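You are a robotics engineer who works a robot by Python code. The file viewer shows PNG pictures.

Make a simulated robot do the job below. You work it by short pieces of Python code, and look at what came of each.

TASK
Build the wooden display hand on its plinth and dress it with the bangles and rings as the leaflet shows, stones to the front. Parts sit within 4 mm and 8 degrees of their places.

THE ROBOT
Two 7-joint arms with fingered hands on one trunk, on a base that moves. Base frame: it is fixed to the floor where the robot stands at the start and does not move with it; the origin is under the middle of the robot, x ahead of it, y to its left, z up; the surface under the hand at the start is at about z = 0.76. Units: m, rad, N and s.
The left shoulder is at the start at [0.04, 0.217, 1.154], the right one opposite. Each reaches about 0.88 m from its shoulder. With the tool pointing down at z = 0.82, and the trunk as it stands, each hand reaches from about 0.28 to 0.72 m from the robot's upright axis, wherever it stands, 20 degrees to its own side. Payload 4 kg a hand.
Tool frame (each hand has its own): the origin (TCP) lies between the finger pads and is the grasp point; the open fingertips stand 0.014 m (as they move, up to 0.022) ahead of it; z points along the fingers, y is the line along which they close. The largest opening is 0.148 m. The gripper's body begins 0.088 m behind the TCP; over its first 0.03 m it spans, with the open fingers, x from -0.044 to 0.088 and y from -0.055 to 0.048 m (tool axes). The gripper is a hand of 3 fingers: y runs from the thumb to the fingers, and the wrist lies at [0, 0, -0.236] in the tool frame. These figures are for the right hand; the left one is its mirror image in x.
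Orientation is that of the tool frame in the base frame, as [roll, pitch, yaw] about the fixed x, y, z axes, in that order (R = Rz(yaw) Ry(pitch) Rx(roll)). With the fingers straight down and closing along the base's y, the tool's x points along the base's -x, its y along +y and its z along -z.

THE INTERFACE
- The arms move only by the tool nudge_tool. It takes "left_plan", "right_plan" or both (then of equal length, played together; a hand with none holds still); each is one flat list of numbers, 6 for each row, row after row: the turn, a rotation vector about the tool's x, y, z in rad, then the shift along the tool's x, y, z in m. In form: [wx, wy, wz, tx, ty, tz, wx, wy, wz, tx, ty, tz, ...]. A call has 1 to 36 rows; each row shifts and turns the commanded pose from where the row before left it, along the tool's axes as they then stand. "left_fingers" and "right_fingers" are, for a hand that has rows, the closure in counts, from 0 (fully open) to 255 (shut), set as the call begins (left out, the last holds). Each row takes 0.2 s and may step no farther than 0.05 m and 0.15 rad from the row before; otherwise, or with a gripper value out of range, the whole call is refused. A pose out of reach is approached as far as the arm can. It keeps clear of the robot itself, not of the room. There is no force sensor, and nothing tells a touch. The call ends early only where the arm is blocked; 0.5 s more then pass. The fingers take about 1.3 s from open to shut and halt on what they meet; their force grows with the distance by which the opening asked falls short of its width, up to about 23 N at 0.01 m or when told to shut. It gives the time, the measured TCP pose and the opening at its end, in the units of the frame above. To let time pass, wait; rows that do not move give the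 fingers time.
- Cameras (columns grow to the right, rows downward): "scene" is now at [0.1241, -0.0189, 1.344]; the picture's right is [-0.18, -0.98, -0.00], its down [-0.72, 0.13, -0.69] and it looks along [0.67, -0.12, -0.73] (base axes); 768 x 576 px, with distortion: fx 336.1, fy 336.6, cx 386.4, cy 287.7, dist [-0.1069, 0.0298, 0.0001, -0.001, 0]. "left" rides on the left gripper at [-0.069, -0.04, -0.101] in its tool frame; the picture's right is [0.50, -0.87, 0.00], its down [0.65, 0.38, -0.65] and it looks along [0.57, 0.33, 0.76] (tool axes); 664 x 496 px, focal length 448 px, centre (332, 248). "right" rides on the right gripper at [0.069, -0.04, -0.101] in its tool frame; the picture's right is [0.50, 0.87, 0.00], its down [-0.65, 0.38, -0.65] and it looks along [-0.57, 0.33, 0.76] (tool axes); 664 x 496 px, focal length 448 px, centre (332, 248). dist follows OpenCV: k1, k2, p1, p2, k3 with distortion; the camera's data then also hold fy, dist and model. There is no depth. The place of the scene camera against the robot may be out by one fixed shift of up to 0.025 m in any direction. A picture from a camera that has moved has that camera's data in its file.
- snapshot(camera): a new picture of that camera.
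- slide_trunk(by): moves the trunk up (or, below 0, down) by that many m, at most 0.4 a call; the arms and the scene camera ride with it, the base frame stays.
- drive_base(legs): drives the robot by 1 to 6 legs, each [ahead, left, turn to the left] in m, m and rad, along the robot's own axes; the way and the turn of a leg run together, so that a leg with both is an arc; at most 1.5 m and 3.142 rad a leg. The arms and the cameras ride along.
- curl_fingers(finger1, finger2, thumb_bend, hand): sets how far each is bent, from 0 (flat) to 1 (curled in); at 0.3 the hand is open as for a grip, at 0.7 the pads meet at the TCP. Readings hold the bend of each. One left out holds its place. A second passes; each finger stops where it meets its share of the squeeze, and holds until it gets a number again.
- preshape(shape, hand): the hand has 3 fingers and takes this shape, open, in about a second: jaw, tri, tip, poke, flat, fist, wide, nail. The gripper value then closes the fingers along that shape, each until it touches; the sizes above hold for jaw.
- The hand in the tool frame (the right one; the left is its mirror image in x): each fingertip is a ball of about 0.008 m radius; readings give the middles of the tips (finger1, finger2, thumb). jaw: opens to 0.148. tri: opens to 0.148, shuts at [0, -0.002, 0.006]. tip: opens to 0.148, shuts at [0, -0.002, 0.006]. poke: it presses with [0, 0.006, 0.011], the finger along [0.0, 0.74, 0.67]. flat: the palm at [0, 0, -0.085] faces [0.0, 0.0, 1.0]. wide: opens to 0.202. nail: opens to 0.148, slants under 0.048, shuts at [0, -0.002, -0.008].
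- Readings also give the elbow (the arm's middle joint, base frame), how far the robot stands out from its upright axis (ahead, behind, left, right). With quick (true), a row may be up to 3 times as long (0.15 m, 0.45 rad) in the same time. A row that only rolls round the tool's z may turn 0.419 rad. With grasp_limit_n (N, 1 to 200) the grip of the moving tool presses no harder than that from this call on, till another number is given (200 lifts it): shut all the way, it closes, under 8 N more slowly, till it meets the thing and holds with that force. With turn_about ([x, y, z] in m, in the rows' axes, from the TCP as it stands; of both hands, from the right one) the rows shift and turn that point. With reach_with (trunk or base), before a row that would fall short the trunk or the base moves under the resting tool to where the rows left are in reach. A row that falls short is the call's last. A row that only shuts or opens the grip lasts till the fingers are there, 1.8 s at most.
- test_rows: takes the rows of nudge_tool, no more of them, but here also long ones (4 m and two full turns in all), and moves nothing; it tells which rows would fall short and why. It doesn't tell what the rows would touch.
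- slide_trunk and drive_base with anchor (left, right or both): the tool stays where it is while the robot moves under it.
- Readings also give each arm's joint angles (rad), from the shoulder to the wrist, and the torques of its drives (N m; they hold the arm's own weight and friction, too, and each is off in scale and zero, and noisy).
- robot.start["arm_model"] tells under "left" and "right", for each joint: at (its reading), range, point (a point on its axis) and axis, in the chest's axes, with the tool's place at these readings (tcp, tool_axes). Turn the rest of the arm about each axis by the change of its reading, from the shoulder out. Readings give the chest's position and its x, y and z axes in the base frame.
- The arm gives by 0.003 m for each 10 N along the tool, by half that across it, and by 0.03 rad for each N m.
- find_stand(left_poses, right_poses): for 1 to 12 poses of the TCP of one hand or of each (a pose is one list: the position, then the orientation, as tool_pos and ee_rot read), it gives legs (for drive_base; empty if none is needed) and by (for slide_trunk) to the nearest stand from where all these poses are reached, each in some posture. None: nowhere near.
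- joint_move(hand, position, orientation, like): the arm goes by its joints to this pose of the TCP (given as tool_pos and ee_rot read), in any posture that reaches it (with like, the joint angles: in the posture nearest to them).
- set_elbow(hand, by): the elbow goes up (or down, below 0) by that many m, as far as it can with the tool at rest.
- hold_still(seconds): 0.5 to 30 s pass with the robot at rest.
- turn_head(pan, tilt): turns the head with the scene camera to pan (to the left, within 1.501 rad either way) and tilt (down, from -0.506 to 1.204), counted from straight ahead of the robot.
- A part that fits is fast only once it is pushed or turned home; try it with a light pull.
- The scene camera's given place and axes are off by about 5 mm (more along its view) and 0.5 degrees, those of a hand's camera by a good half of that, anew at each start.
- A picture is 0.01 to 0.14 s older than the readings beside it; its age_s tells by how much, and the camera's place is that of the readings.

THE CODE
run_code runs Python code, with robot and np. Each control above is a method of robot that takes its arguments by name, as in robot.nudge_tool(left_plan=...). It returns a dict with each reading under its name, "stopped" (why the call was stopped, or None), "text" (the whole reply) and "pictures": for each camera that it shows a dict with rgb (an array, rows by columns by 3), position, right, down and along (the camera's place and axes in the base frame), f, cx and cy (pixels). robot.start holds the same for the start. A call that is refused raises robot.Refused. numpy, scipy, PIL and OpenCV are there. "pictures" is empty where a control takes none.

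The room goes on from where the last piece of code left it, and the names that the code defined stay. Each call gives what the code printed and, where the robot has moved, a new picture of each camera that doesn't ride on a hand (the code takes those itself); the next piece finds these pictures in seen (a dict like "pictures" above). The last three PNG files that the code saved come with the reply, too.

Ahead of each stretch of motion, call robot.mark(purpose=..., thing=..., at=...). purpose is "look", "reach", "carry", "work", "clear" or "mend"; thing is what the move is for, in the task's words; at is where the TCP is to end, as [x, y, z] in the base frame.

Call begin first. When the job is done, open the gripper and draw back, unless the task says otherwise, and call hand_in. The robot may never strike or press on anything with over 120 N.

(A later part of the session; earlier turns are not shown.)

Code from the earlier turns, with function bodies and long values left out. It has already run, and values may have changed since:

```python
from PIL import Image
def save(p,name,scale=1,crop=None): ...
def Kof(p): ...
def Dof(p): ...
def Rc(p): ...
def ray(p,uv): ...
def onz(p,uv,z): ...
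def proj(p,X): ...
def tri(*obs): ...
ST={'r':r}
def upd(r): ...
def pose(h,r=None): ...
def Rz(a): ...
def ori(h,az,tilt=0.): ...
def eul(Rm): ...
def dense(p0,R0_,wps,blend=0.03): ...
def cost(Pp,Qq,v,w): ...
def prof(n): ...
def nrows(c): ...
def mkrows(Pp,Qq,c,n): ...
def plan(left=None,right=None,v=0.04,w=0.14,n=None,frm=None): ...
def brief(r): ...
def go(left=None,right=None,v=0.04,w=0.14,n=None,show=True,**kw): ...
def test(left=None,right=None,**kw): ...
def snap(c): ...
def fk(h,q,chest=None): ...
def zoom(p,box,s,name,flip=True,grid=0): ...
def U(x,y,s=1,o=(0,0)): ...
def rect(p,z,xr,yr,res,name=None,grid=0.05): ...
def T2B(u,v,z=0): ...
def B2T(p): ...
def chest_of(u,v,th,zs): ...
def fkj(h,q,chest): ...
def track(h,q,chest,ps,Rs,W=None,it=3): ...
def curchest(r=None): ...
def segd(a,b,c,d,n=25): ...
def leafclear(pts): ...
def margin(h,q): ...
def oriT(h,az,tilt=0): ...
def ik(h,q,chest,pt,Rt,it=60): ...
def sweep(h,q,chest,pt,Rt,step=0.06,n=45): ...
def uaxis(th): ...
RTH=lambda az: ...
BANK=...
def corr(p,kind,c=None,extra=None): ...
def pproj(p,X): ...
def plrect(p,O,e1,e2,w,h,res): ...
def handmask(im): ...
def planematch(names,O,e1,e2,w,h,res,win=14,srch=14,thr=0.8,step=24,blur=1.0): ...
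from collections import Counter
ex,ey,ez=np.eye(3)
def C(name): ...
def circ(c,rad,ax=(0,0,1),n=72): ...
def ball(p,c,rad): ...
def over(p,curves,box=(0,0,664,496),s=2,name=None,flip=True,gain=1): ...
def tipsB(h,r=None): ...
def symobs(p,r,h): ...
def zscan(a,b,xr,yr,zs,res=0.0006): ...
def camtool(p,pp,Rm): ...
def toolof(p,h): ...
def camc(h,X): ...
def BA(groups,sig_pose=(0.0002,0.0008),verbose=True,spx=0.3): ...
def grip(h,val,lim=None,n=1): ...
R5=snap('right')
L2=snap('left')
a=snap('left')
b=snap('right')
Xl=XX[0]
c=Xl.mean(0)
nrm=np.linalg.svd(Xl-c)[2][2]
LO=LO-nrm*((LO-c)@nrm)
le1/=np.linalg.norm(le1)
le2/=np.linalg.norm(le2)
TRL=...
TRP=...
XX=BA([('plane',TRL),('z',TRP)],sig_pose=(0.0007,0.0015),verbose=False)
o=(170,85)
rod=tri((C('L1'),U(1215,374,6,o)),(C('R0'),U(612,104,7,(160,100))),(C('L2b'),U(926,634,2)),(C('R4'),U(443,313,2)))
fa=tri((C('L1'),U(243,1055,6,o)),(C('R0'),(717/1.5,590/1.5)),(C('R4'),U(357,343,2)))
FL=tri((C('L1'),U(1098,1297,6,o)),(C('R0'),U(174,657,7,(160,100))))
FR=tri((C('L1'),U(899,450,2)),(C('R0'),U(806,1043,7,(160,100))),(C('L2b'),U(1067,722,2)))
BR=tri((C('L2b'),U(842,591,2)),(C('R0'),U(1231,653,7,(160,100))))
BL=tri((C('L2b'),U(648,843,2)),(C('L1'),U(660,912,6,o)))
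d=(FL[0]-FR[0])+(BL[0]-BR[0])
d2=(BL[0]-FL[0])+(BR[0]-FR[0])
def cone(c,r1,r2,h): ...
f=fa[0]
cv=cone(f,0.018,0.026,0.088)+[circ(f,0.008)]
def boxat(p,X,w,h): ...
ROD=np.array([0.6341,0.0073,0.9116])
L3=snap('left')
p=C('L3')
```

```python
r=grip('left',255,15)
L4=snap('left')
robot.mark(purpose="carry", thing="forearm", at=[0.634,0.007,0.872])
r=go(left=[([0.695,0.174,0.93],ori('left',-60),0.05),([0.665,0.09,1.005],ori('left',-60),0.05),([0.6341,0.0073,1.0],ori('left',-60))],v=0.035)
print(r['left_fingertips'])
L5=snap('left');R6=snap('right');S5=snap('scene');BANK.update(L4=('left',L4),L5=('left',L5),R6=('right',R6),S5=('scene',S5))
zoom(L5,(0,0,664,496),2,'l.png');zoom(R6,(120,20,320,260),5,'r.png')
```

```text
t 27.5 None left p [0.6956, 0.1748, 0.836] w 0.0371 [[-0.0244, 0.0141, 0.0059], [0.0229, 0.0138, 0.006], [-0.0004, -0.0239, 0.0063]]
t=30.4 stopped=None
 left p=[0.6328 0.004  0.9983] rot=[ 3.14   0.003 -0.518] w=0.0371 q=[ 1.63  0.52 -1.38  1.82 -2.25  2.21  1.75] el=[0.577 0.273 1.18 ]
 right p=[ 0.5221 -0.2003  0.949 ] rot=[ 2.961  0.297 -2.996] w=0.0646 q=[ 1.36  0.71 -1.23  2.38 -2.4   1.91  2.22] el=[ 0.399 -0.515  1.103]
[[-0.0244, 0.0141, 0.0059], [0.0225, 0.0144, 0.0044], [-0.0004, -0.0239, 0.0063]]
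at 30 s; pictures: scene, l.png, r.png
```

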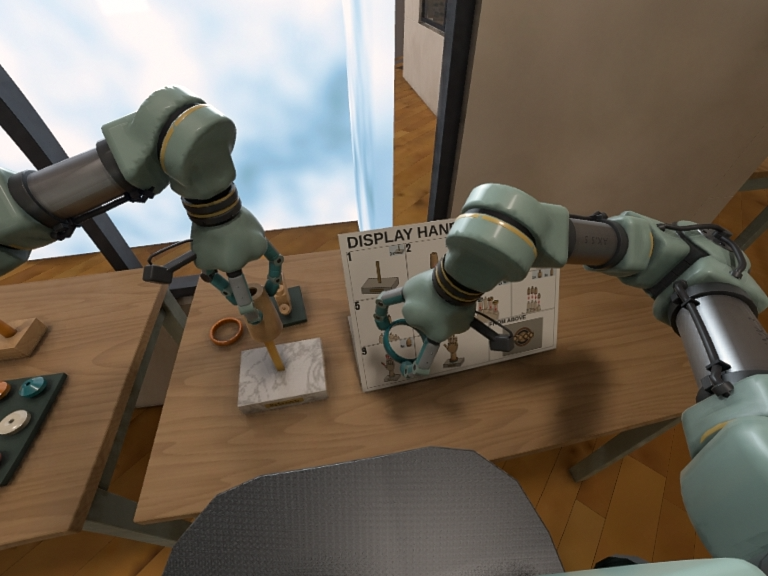

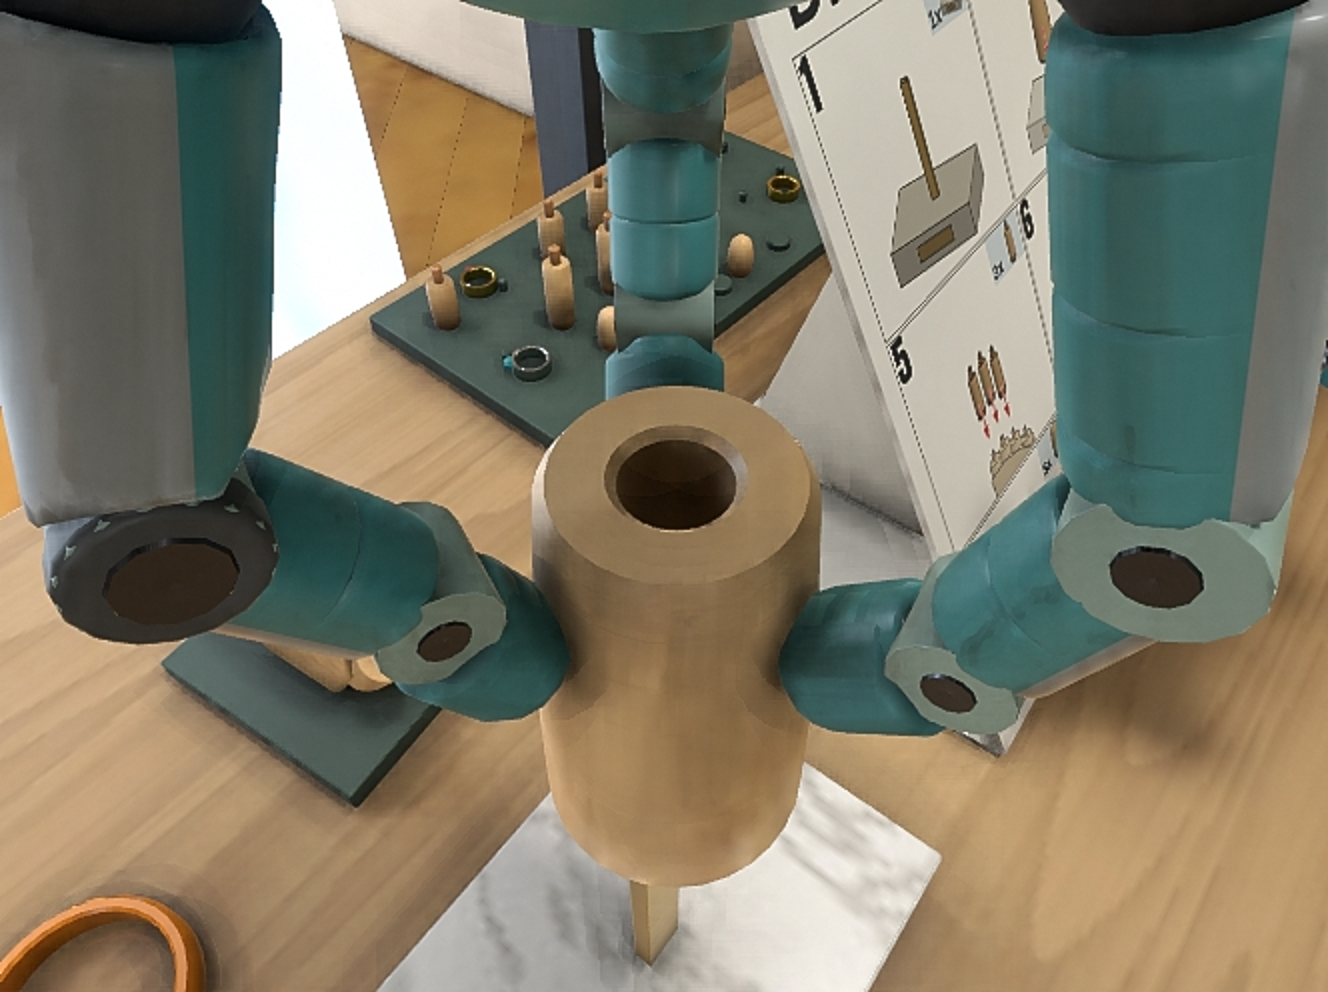

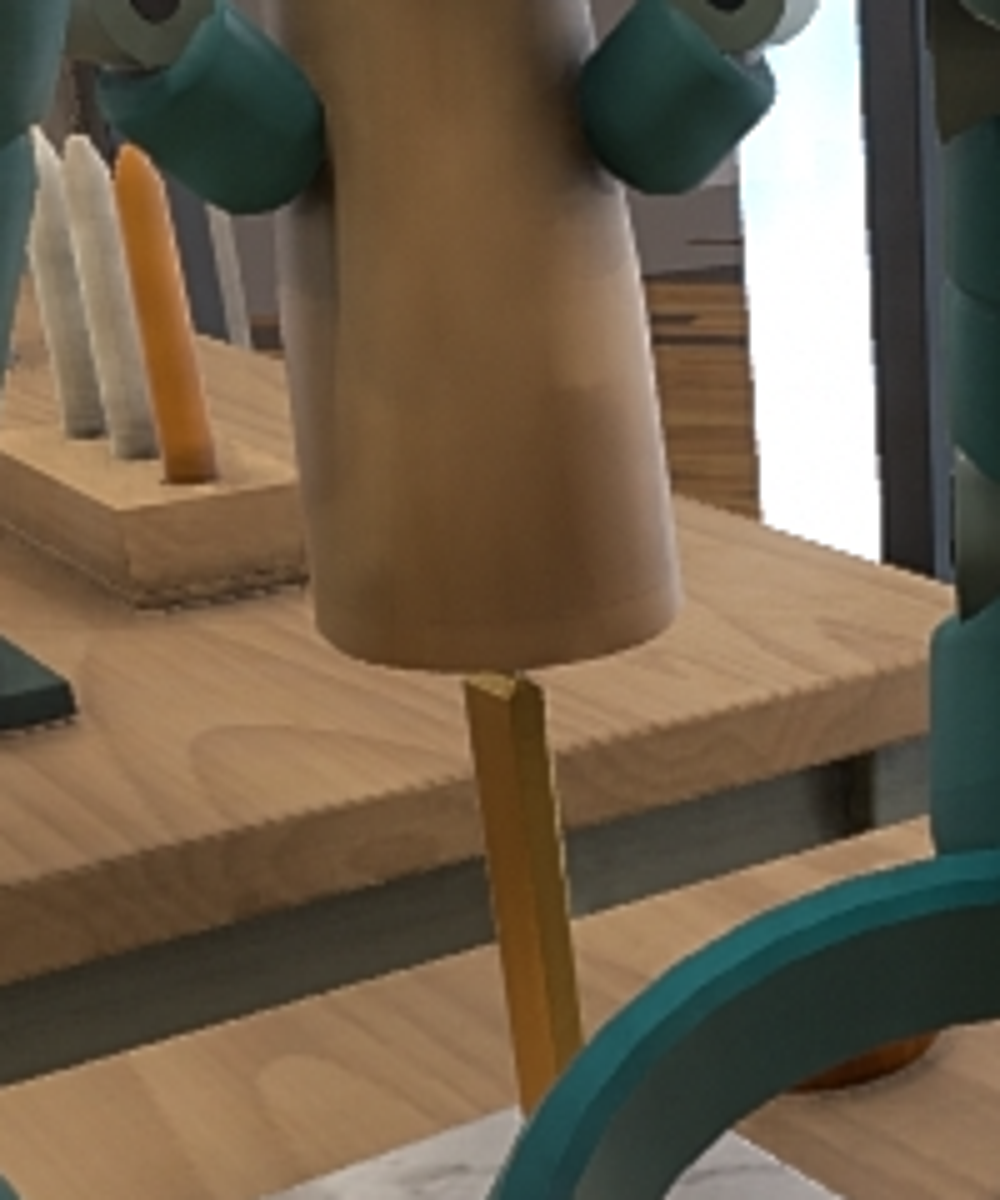

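```python
def latoff(p,uv,X,axis=ez):
    "offset of pixel ray from the line through X along axis: returns (unit normal n, signed distance of the ray's plane at X's depth)"
    o,d=ray(p,uv);n=np.cross(d,axis);n/=np.linalg.norm(n);return n,float((o-X)@n)
pR=C('R6');pL=C('L5');o=(120,20)
n1,a1=latoff(pR,U(499,608,5,o),ROD);_,b1=latoff(pR,U(507,700,5,o),ROD);_,b1b=latoff(pR,U(547,1040,5,o),ROD)
n2,a2=latoff(pL,U(674.5,760,2),ROD);_,b2=latoff(pL,U(654,900,2),ROD)
print(n1,a1,b1,b1b,n2,a2,b2)
d=np.linalg.solve(np.array([n1[:2],n2[:2]]),[a1-b1,a2-b2]);print('bottom minus rod',d)
print('bottom',tri((pR,U(499,608,5,o)),(pL,U(674.5,760,2))))
print('upper',latoff(pR,U(459,230,5,o),ROD),latoff(pL,U(676,478,2),ROD))
print(toolof(L5,'left')[0])
```

```text
[ 0.8127 -0.5826  0.    ] 0.0016575310272546112 0.0010815795258665706 0.0004003832994710641 [-0.8756 -0.4831  0.    ] 0.004726955224270862 -0.0002568068660501672
bottom minus rod [-0.0029 -0.005 ]
bottom (array([0.6318, 0.0024, 0.9229]), [0.0008, 0.0008])
upper (array([ 0.8107, -0.5854,  0.    ]), 0.0028455449274577545) (array([-0.8722, -0.4892,  0.    ]), 0.0041806536597623215)
[0.633  0.0044 0.9974]
at 30 s; pictures: none, as the robot has not moved
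```

```python
def rel(h,d,v=0.02,n=None,show=True,**kw):
    p,Rm=pose(h);return go(**{h:[(p+np.array(d),Rm)]},v=v,n=n,show=show,**kw)
r=rel('left',[0.0029,0.005,-0.007])
L6=snap('left');R7=snap('right');BANK.update(L6=('left',L6),R7=('right',R7))
zoom(L6,(240,330,440,496),6,'l.png');zoom(R7,(160,90,290,240),8,'r.png');print(toolof(L6,'left')[0])
```

```text
t=31.2 stopped=None
 left p=[0.6359 0.0112 0.9915] rot=[ 3.14   0.003 -0.517] w=0.0372 q=[ 1.62  0.54 -1.39  1.82 -2.26  2.2   1.75] el=[0.574 0.28  1.176]
 right p=[ 0.5221 -0.2003  0.9489] rot=[ 2.961  0.297 -2.996] w=0.0646 q=[ 1.36  0.71 -1.23  2.38 -2.4   1.91  2.22] el=[ 0.399 -0.515  1.103]
[0.6368 0.0107 0.9903]
at 31 s; pictures: scene, l.png, r.png
```

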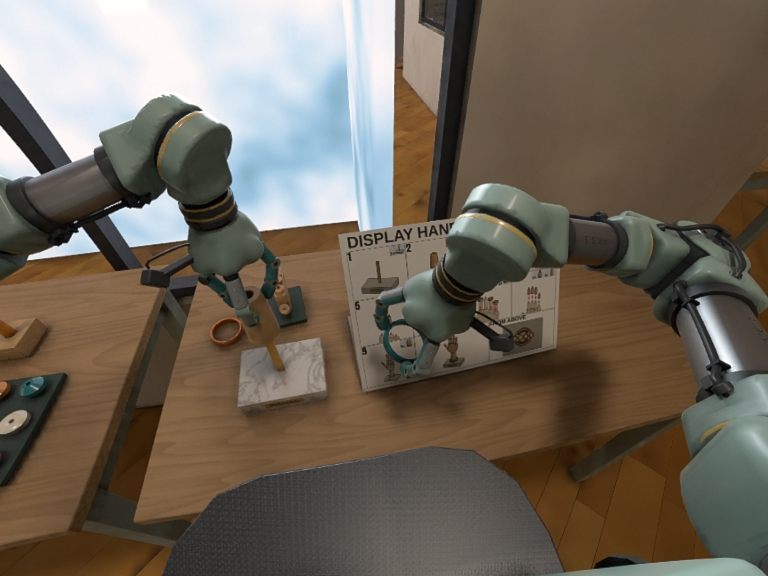

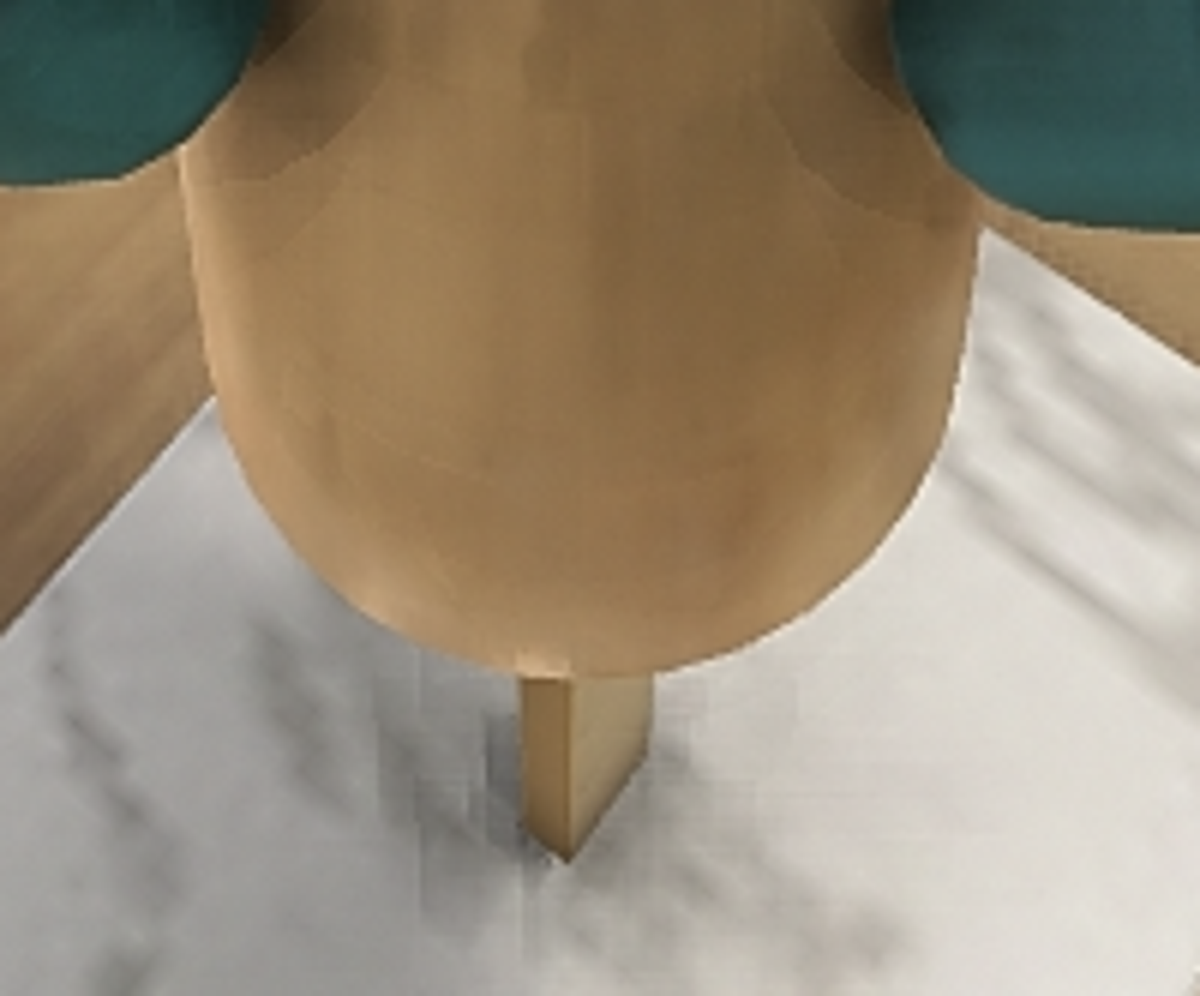

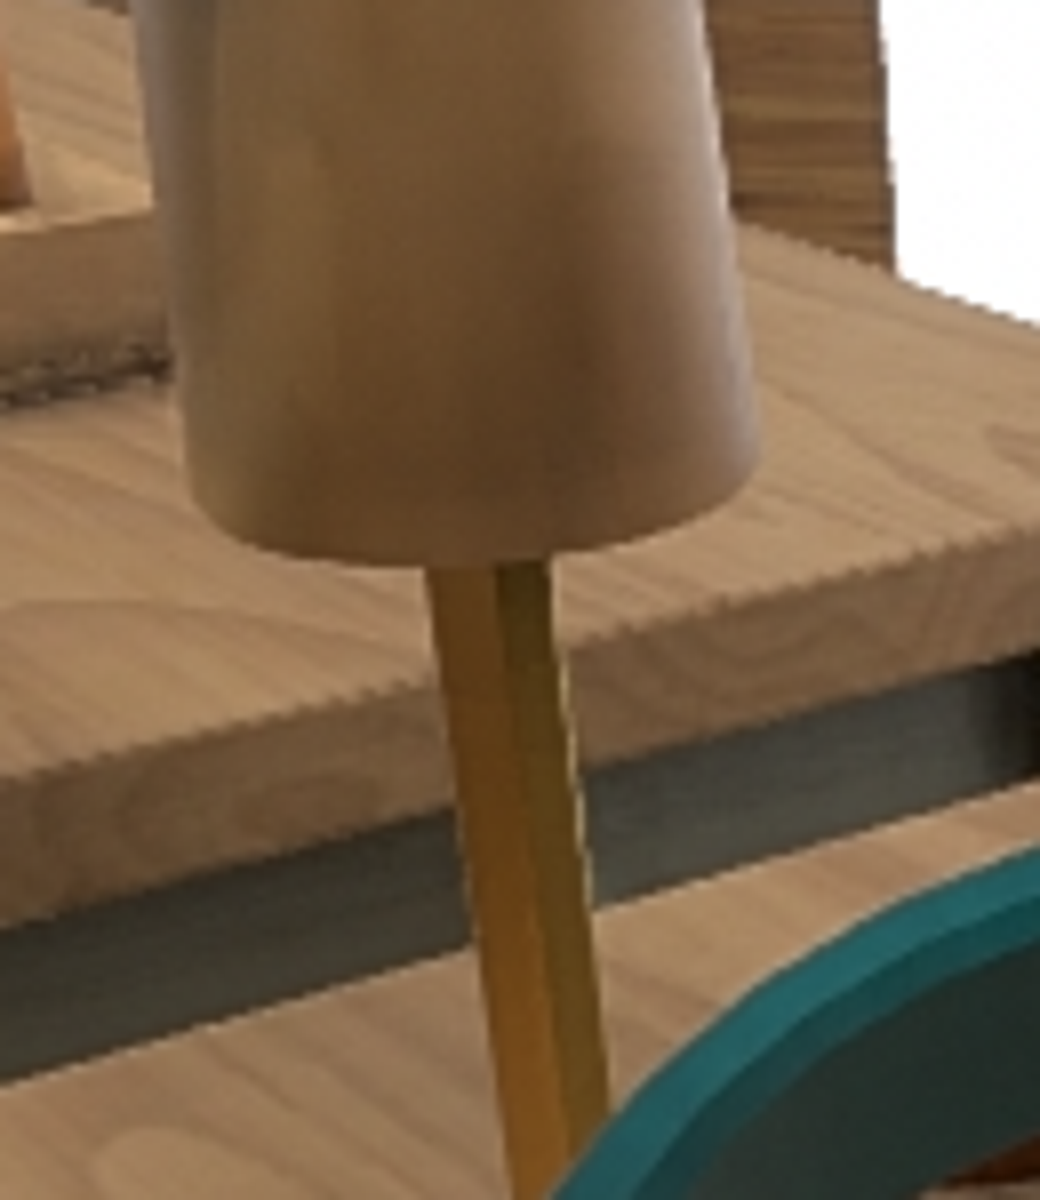

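```python
def steps(h,ds,**kw):
    "base-frame shifts, one a row"
    p,Rm=pose(h);rows=[]
    for d in ds: rows+=[0.,0.,0.]+[float(x) for x in Rm.T@np.array(d,float)]
    r=upd(robot.nudge_tool(**{h+'_plan':rows},**kw));print('t',r['time_s'],r['stopped'],h,'p',r[h+'_tool_pos'],'w',r[h+'_width'],'tq',r[h+'_joint torques']);return r
print(ST['r']['left_joint torques'])
r=steps('left',[[0,0,-z] for z in (0.004,0.005,0.008,0.014,0.02,0.022,0.02,0.014,0.008,0.004,0.002)])
L7=snap('left');R8=snap('right');BANK.update(L7=('left',L7),R8=('right',R8))
zoom(L7,(0,0,664,496),2,'l.png');zoom(R8,(120,120,320,330),5,'r.png')
```

```text
[18.57, -0.11, 7.27, -0.25, 0.07, -0.05, -0.02]
t 33.7 None left p [0.6353, 0.0092, 0.8715] w 0.0375 tq [16.22, 2.29, 5.72, 0.82, -0.31, 0.14, 0.07]
at 34 s; pictures: scene, l.png, r.png
```

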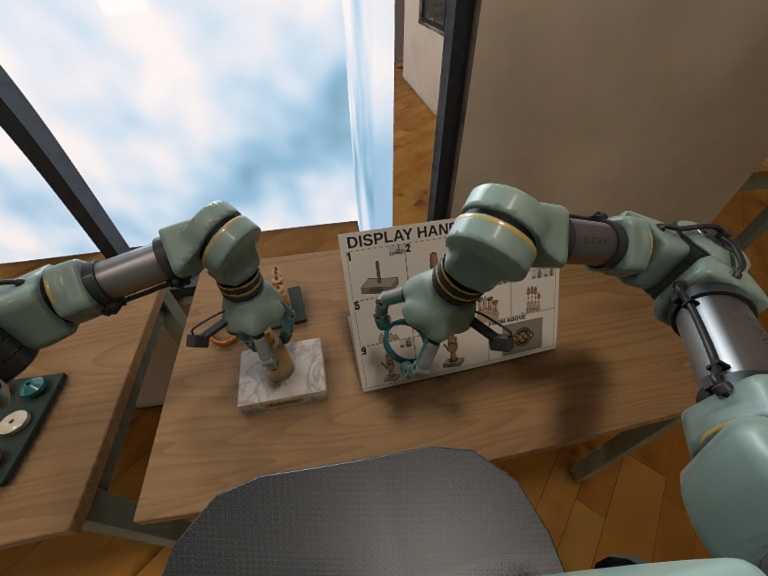

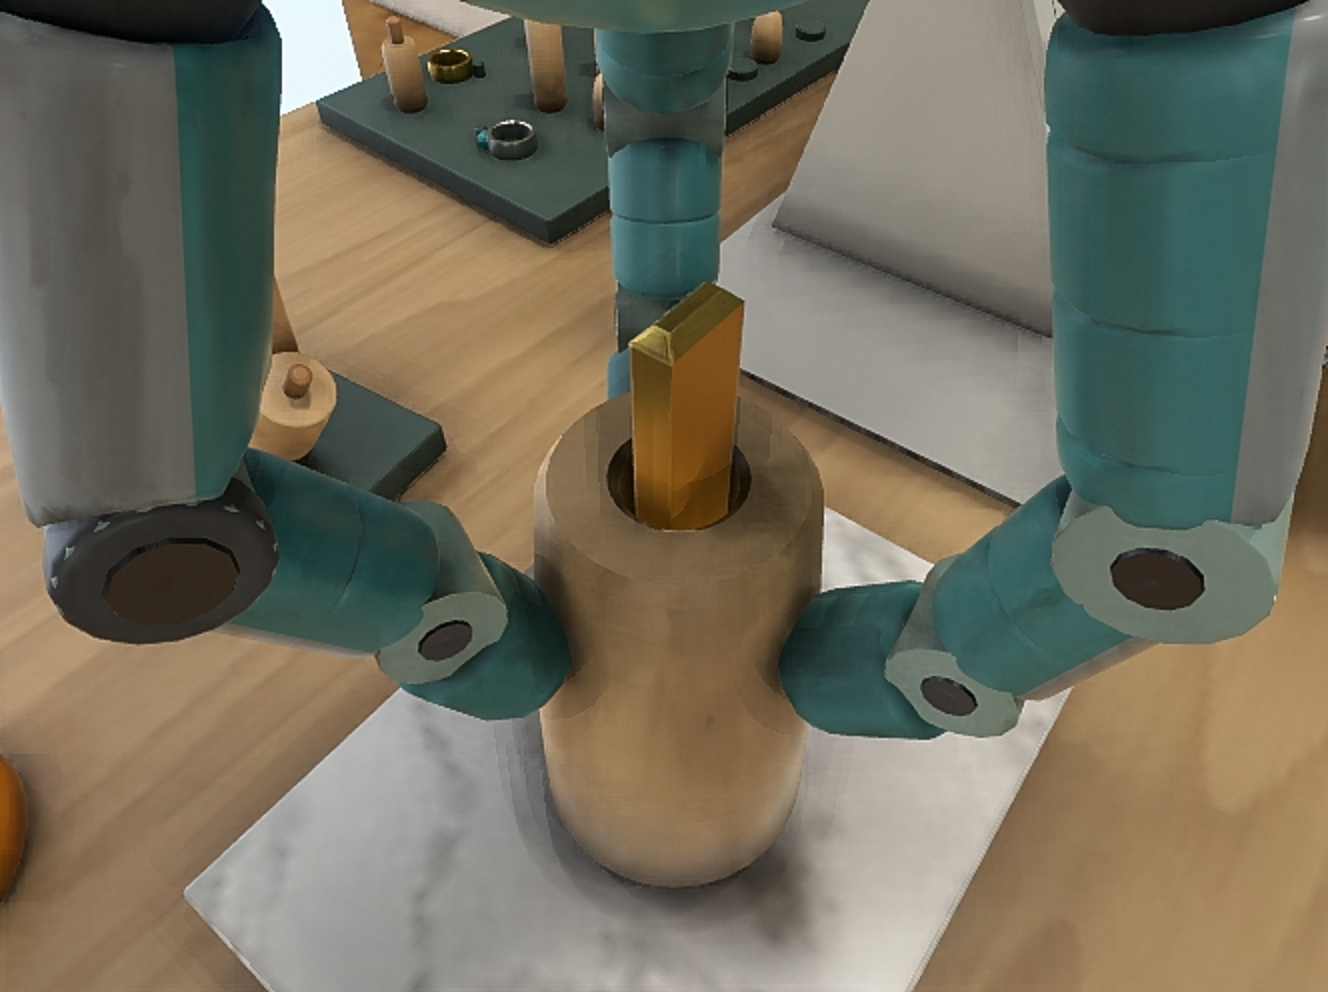

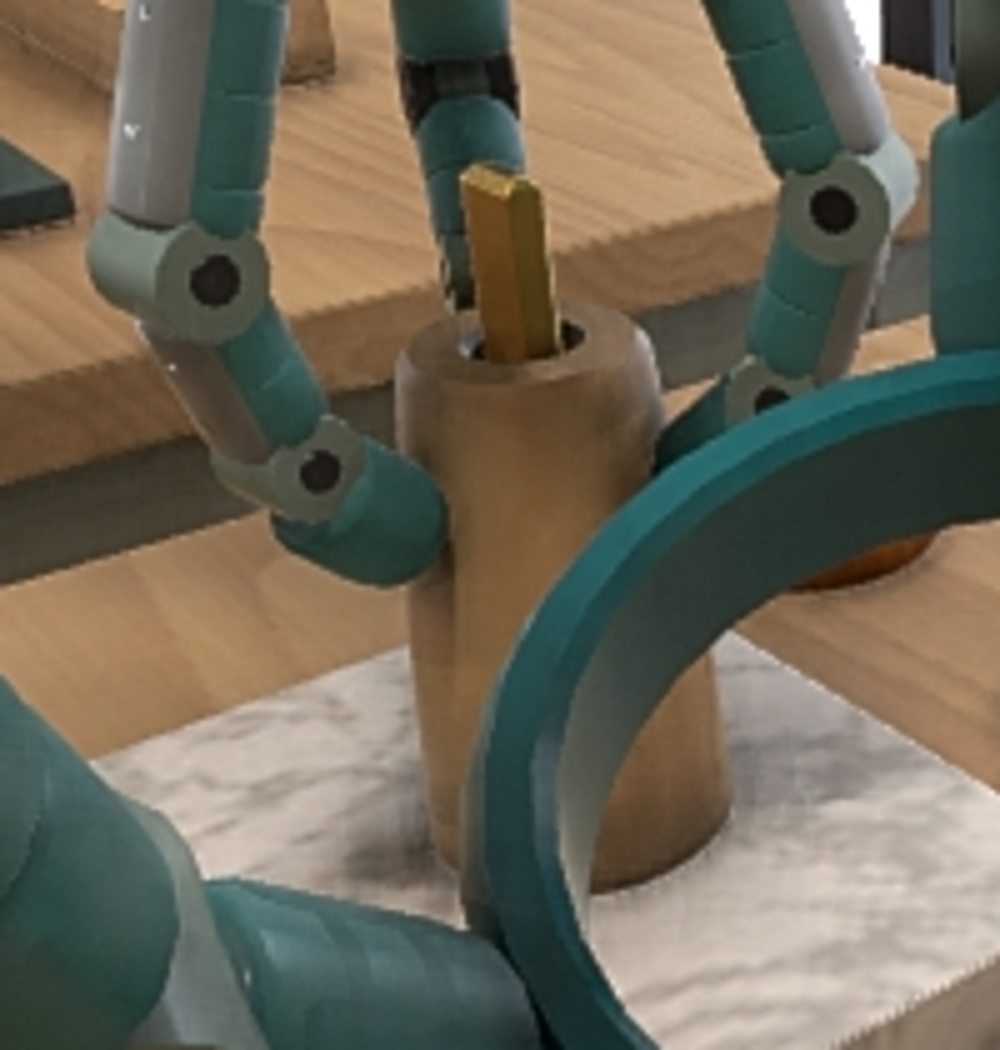

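```python
ob=tri((C('L2b'),U(441,833,2)),(C('L3'),U(471,403,2)),(C('L1'),U(243,900,6,(170,85))));print(ob)
robot.mark(purpose="clear", thing="forearm", at=[0.636,0.009,0.94])
r=grip('left',80)
p0=pose('left')[0]
robot.mark(purpose="reach", thing="orange bangle", at=[0.786,0.117,0.775])
r=go(left=[([p0[0],p0[1],0.96],ori('left',-60),0.025),([0.775,0.115,0.96],ori('left',-60),0.05),([0.786,0.117,0.83],ori('left',-60))])
L8=snap('left');R9=snap('right');BANK.update(L8=('left',L8),R9=('right',R9))
c=ob[0].copy();c[2]=0.771
over(C('L8'),[(circ(c,0.0295),1),(circ(c-[0,0,0.012],0.0295),2)]+[(ball(C('L8'),t,0.008),0) for t in tipsB('left')],name='l.png');zoom(R9,(120,120,320,330),4,'r.png')
```

```text
(array([0.7901, 0.1155, 0.7682]), [0.0004, 0.0012, 0.0014])
t 35.3 None left p [0.6375, 0.0109, 0.8703] w 0.0996 [[-0.0506, 0.0289, 0.0064], [0.0511, 0.029, 0.0062], [0.0003, -0.0587, 0.0068]]
t=38.2 stopped=None
 left p=[0.7869 0.1192 0.8288] rot=[-3.138  0.001 -0.527] w=0.0997 q=[ 1.38  0.58 -1.5   1.2  -2.27  1.79  1.27] el=[0.568 0.293 1.097]
 right p=[ 0.522  -0.2     0.9491] rot=[ 2.961  0.297 -2.996] w=0.0646 q=[ 1.36  0.71 -1.23  2.38 -2.4   1.91  2.22] el=[ 0.399 -0.515  1.103]
at 38 s; pictures: scene, l.png, r.png
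```

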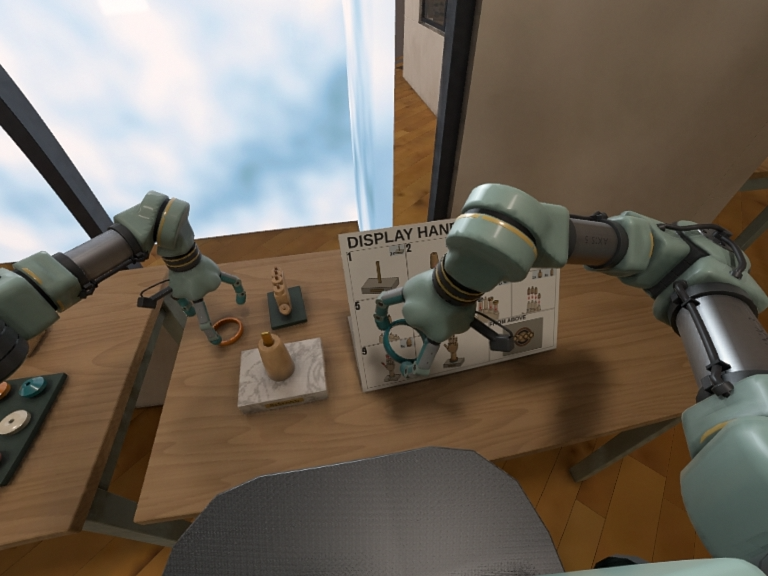

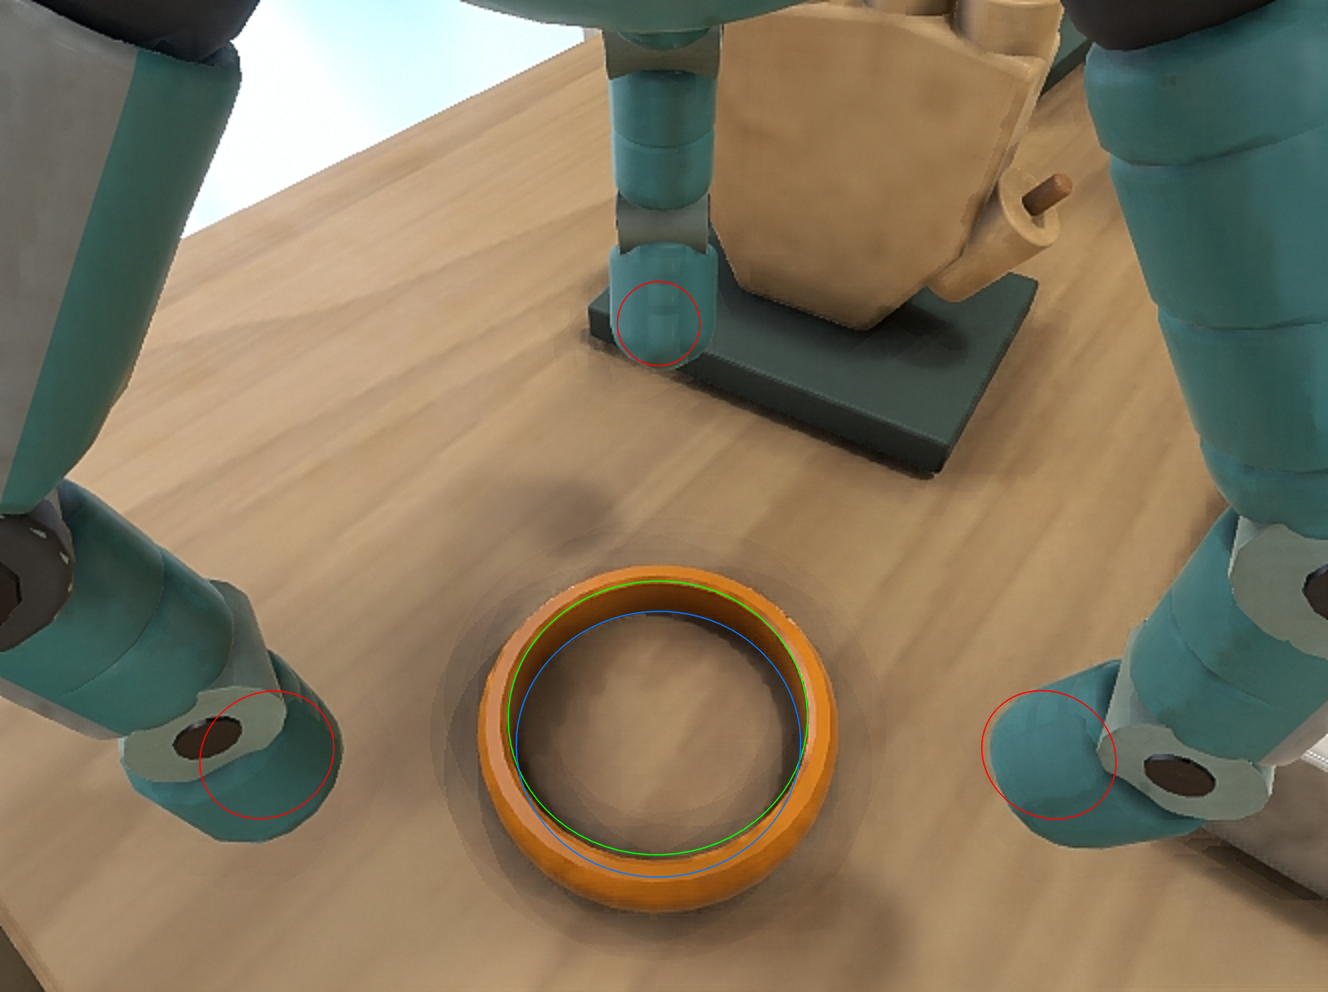

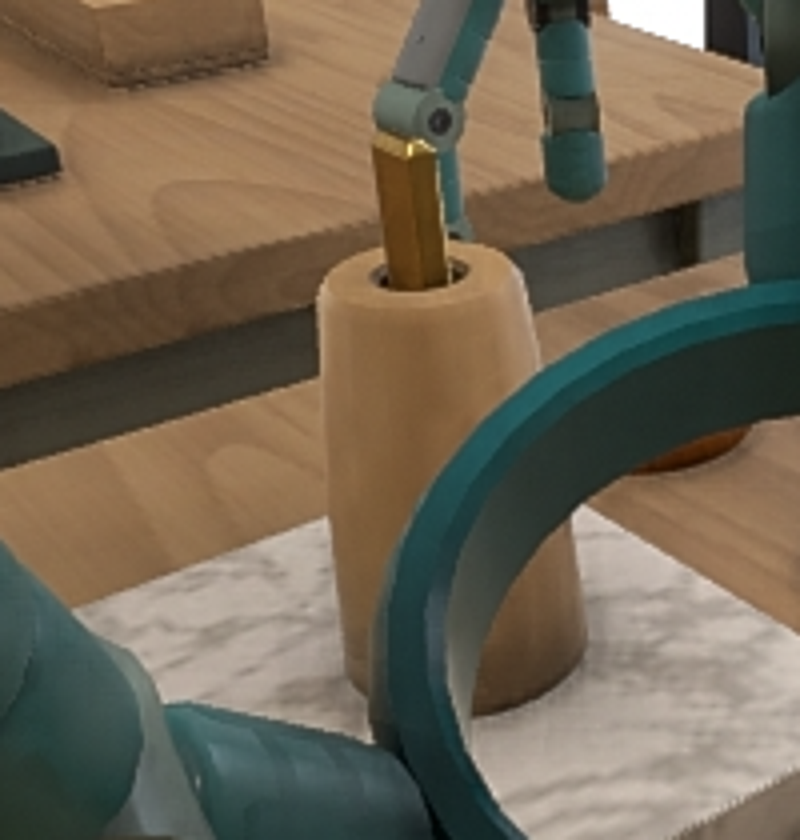

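```python
pl_,Rl=toolof(L8,'left');print(pl_)
d=np.array([0.790,0.1157,0.7748])-pl_
robot.mark(purpose="carry", thing="teal bangle", at=[0.634,0.007,0.833])
r=go(left=[(pose('left')[0]+d,ori('left',-60))],right=[([0.62,-0.01,0.96],ori('right',40),0.03),([0.6335,0.0073,0.955],ori('right',40),0.01),([0.6335,0.0073,0.87],ori('right',40))],v=0.035)
L9=snap('left');R10=snap('right');BANK.update(L9=('left',L9),R10=('right',R10))
zoom(L9,(0,0,664,496),1.5,'l.png');zoom(R10,(0,0,664,496),2,'r.png');print(toolof(L9,'left')[0],toolof(R10,'right')[0])
```

```text
[0.7866 0.1188 0.8285]
t=41.6 stopped=None
 left p=[0.7882 0.1153 0.7775] rot=[-3.14   0.002 -0.516] w=0.0997 q=[ 1.29  0.53 -1.48  1.11 -2.28  1.7   1.29] el=[0.564 0.279 1.068]
 right p=[0.634  0.0094 0.8696] rot=[ 3.14   0.005 -2.968] w=0.0646 q=[ 1.44 -0.1  -1.52  1.33 -2.36  1.94  2.02] el=[ 0.512 -0.248  1.106]
[0.7886 0.1142 0.7756] [0.6331 0.0086 0.8695]
at 42 s; pictures: scene, l.png, r.png
```

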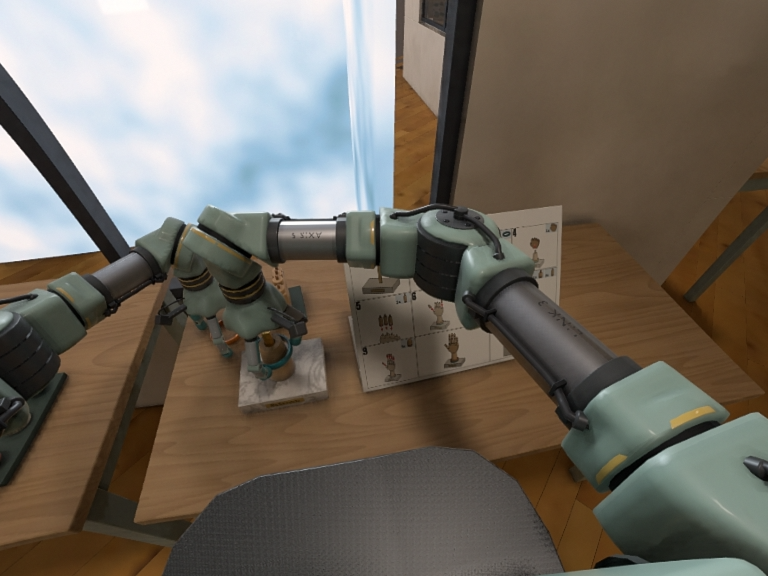

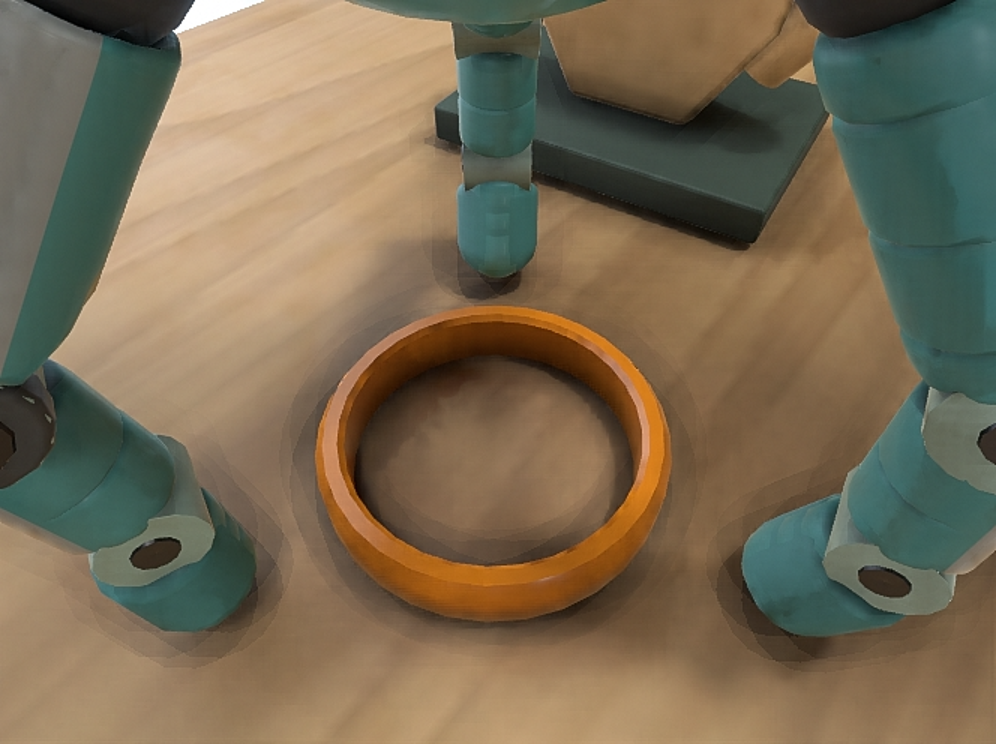

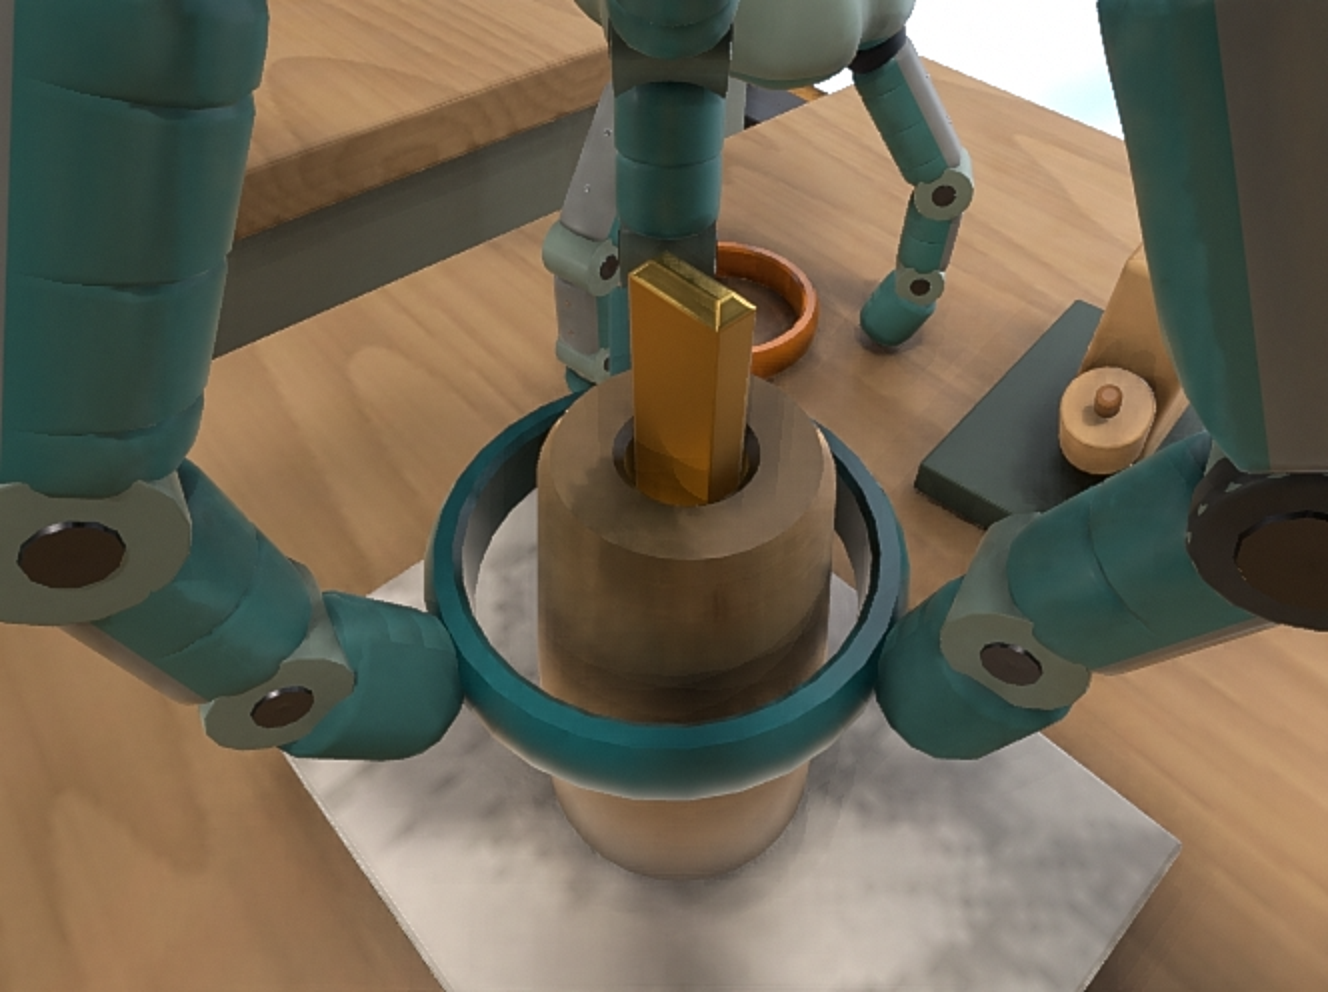

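```python
p=C('R10');zt=toolof(R10,'right')[0][2]-0.0046
def fitc(P):
    P=np.array(P);A=np.c_[2*P[:,:2],np.ones(len(P))];s=np.linalg.lstsq(A,(P[:,:2]**2).sum(1),rcond=None)[0];return np.r_[s[:2],P[0,2]],np.sqrt(s[2]+s[:2]@s[:2])
cb,rb=fitc([onz(p,U(x,y,2),zt) for x,y in [(461,570),(872,570),(667,728),(520,685),(812,685),(500,468)]]);cf=onz(p,U(686,453,2),0.8824);print(cb,rb,cf)
d=np.r_[(cf-cb)[:2],-0.0365];print(d)
r=go(right=[(pose('right')[0]+d*[1,1,0.4],None),(pose('right')[0]+d,None)],left=[(pose('left')[0]+[0.0005,0,-0.001],None)],v=0.015)
R11=snap('right');BANK['R11']=('right',R11);zoom(R11,(0,0,664,496),2,'r.png')
```

```text
[0.6326 0.0103 0.8649] 0.03044572386075995 [0.6354 0.0092 0.8824]
[ 0.0029 -0.0011 -0.0365]
t=42.6 stopped=None
 left p=[0.7904 0.1149 0.777 ] rot=[-3.14   0.002 -0.516] w=0.0997 q=[ 1.29  0.53 -1.48  1.1  -2.28  1.7   1.29] el=[0.56  0.276 1.066]
 right p=[0.6365 0.0061 0.8344] rot=[ 3.14   0.005 -2.968] w=0.0646 q=[ 1.37 -0.1  -1.55  1.3  -2.38  1.88  2.02] el=[ 0.51  -0.246  1.086]
at 43 s; pictures: scene, r.png
```

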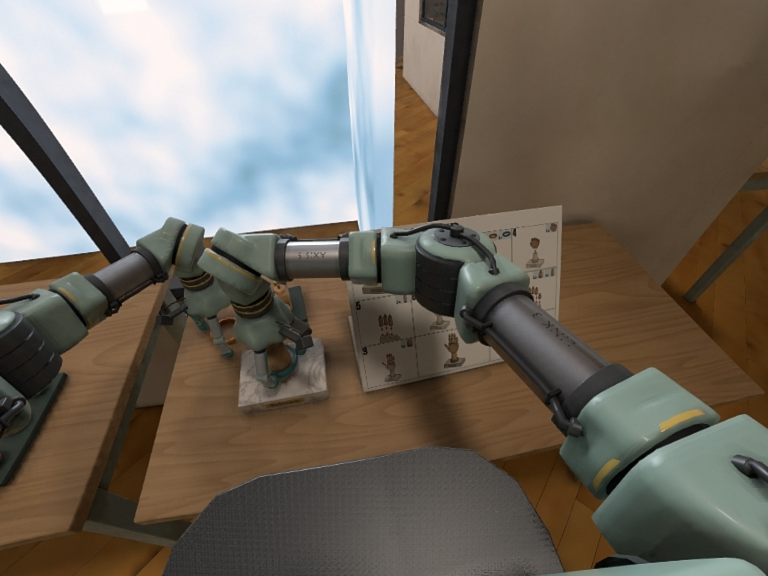

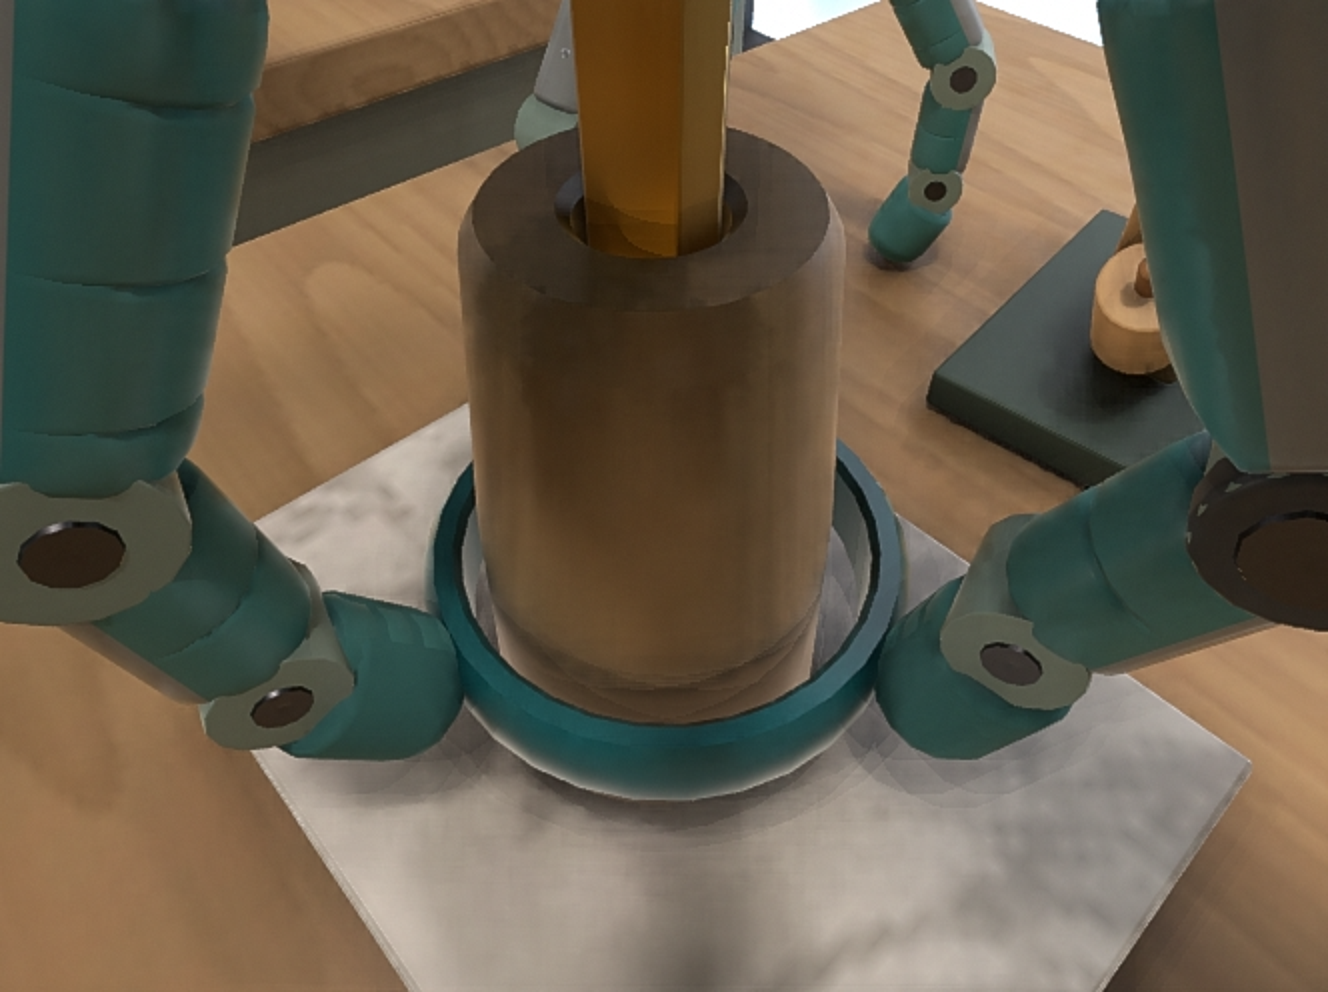

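```python
Rm=pose('right')[1];t=Rm.T@np.array([-0.001,0.0012,-0.001])
r=upd(robot.nudge_tool(left_plan=[0.]*6,right_plan=[0.,0.,0.]+[float(x) for x in t],left_fingers=255,grasp_limit_n=12));brief(r)
R12=snap('right');zoom(R12,(180,150,490,420),3,'r0.png')
robot.mark(purpose="clear", thing="teal bangle", at=[0.635,0.007,0.95])
r=grip('right',80)
R13=snap('right');L10=snap('left');zoom(R13,(0,0,664,496),2,'r.png');zoom(L10,(0,0,664,496),1.5,'l.png')
```

```text
t=43.4 stopped=None
 left p=[0.7905 0.1151 0.777 ] rot=[-3.14   0.002 -0.516] w=0.0886 q=[ 1.29  0.53 -1.48  1.1  -2.28  1.7   1.29] el=[0.56  0.276 1.066]
 right p=[0.6351 0.0077 0.8344] rot=[ 3.14   0.005 -2.968] w=0.0650 q=[ 1.37 -0.1  -1.55  1.3  -2.38  1.88  2.03] el=[ 0.51  -0.246  1.083]
t 45.3 None right p [0.6352, 0.0076, 0.8346] w 0.0987 [[0.0498, 0.029, 0.006], [-0.0503, 0.0297, 0.0062], [-0.0003, -0.058, 0.006]]
at 45 s; pictures: scene, r0.png, r.png, l.png
```

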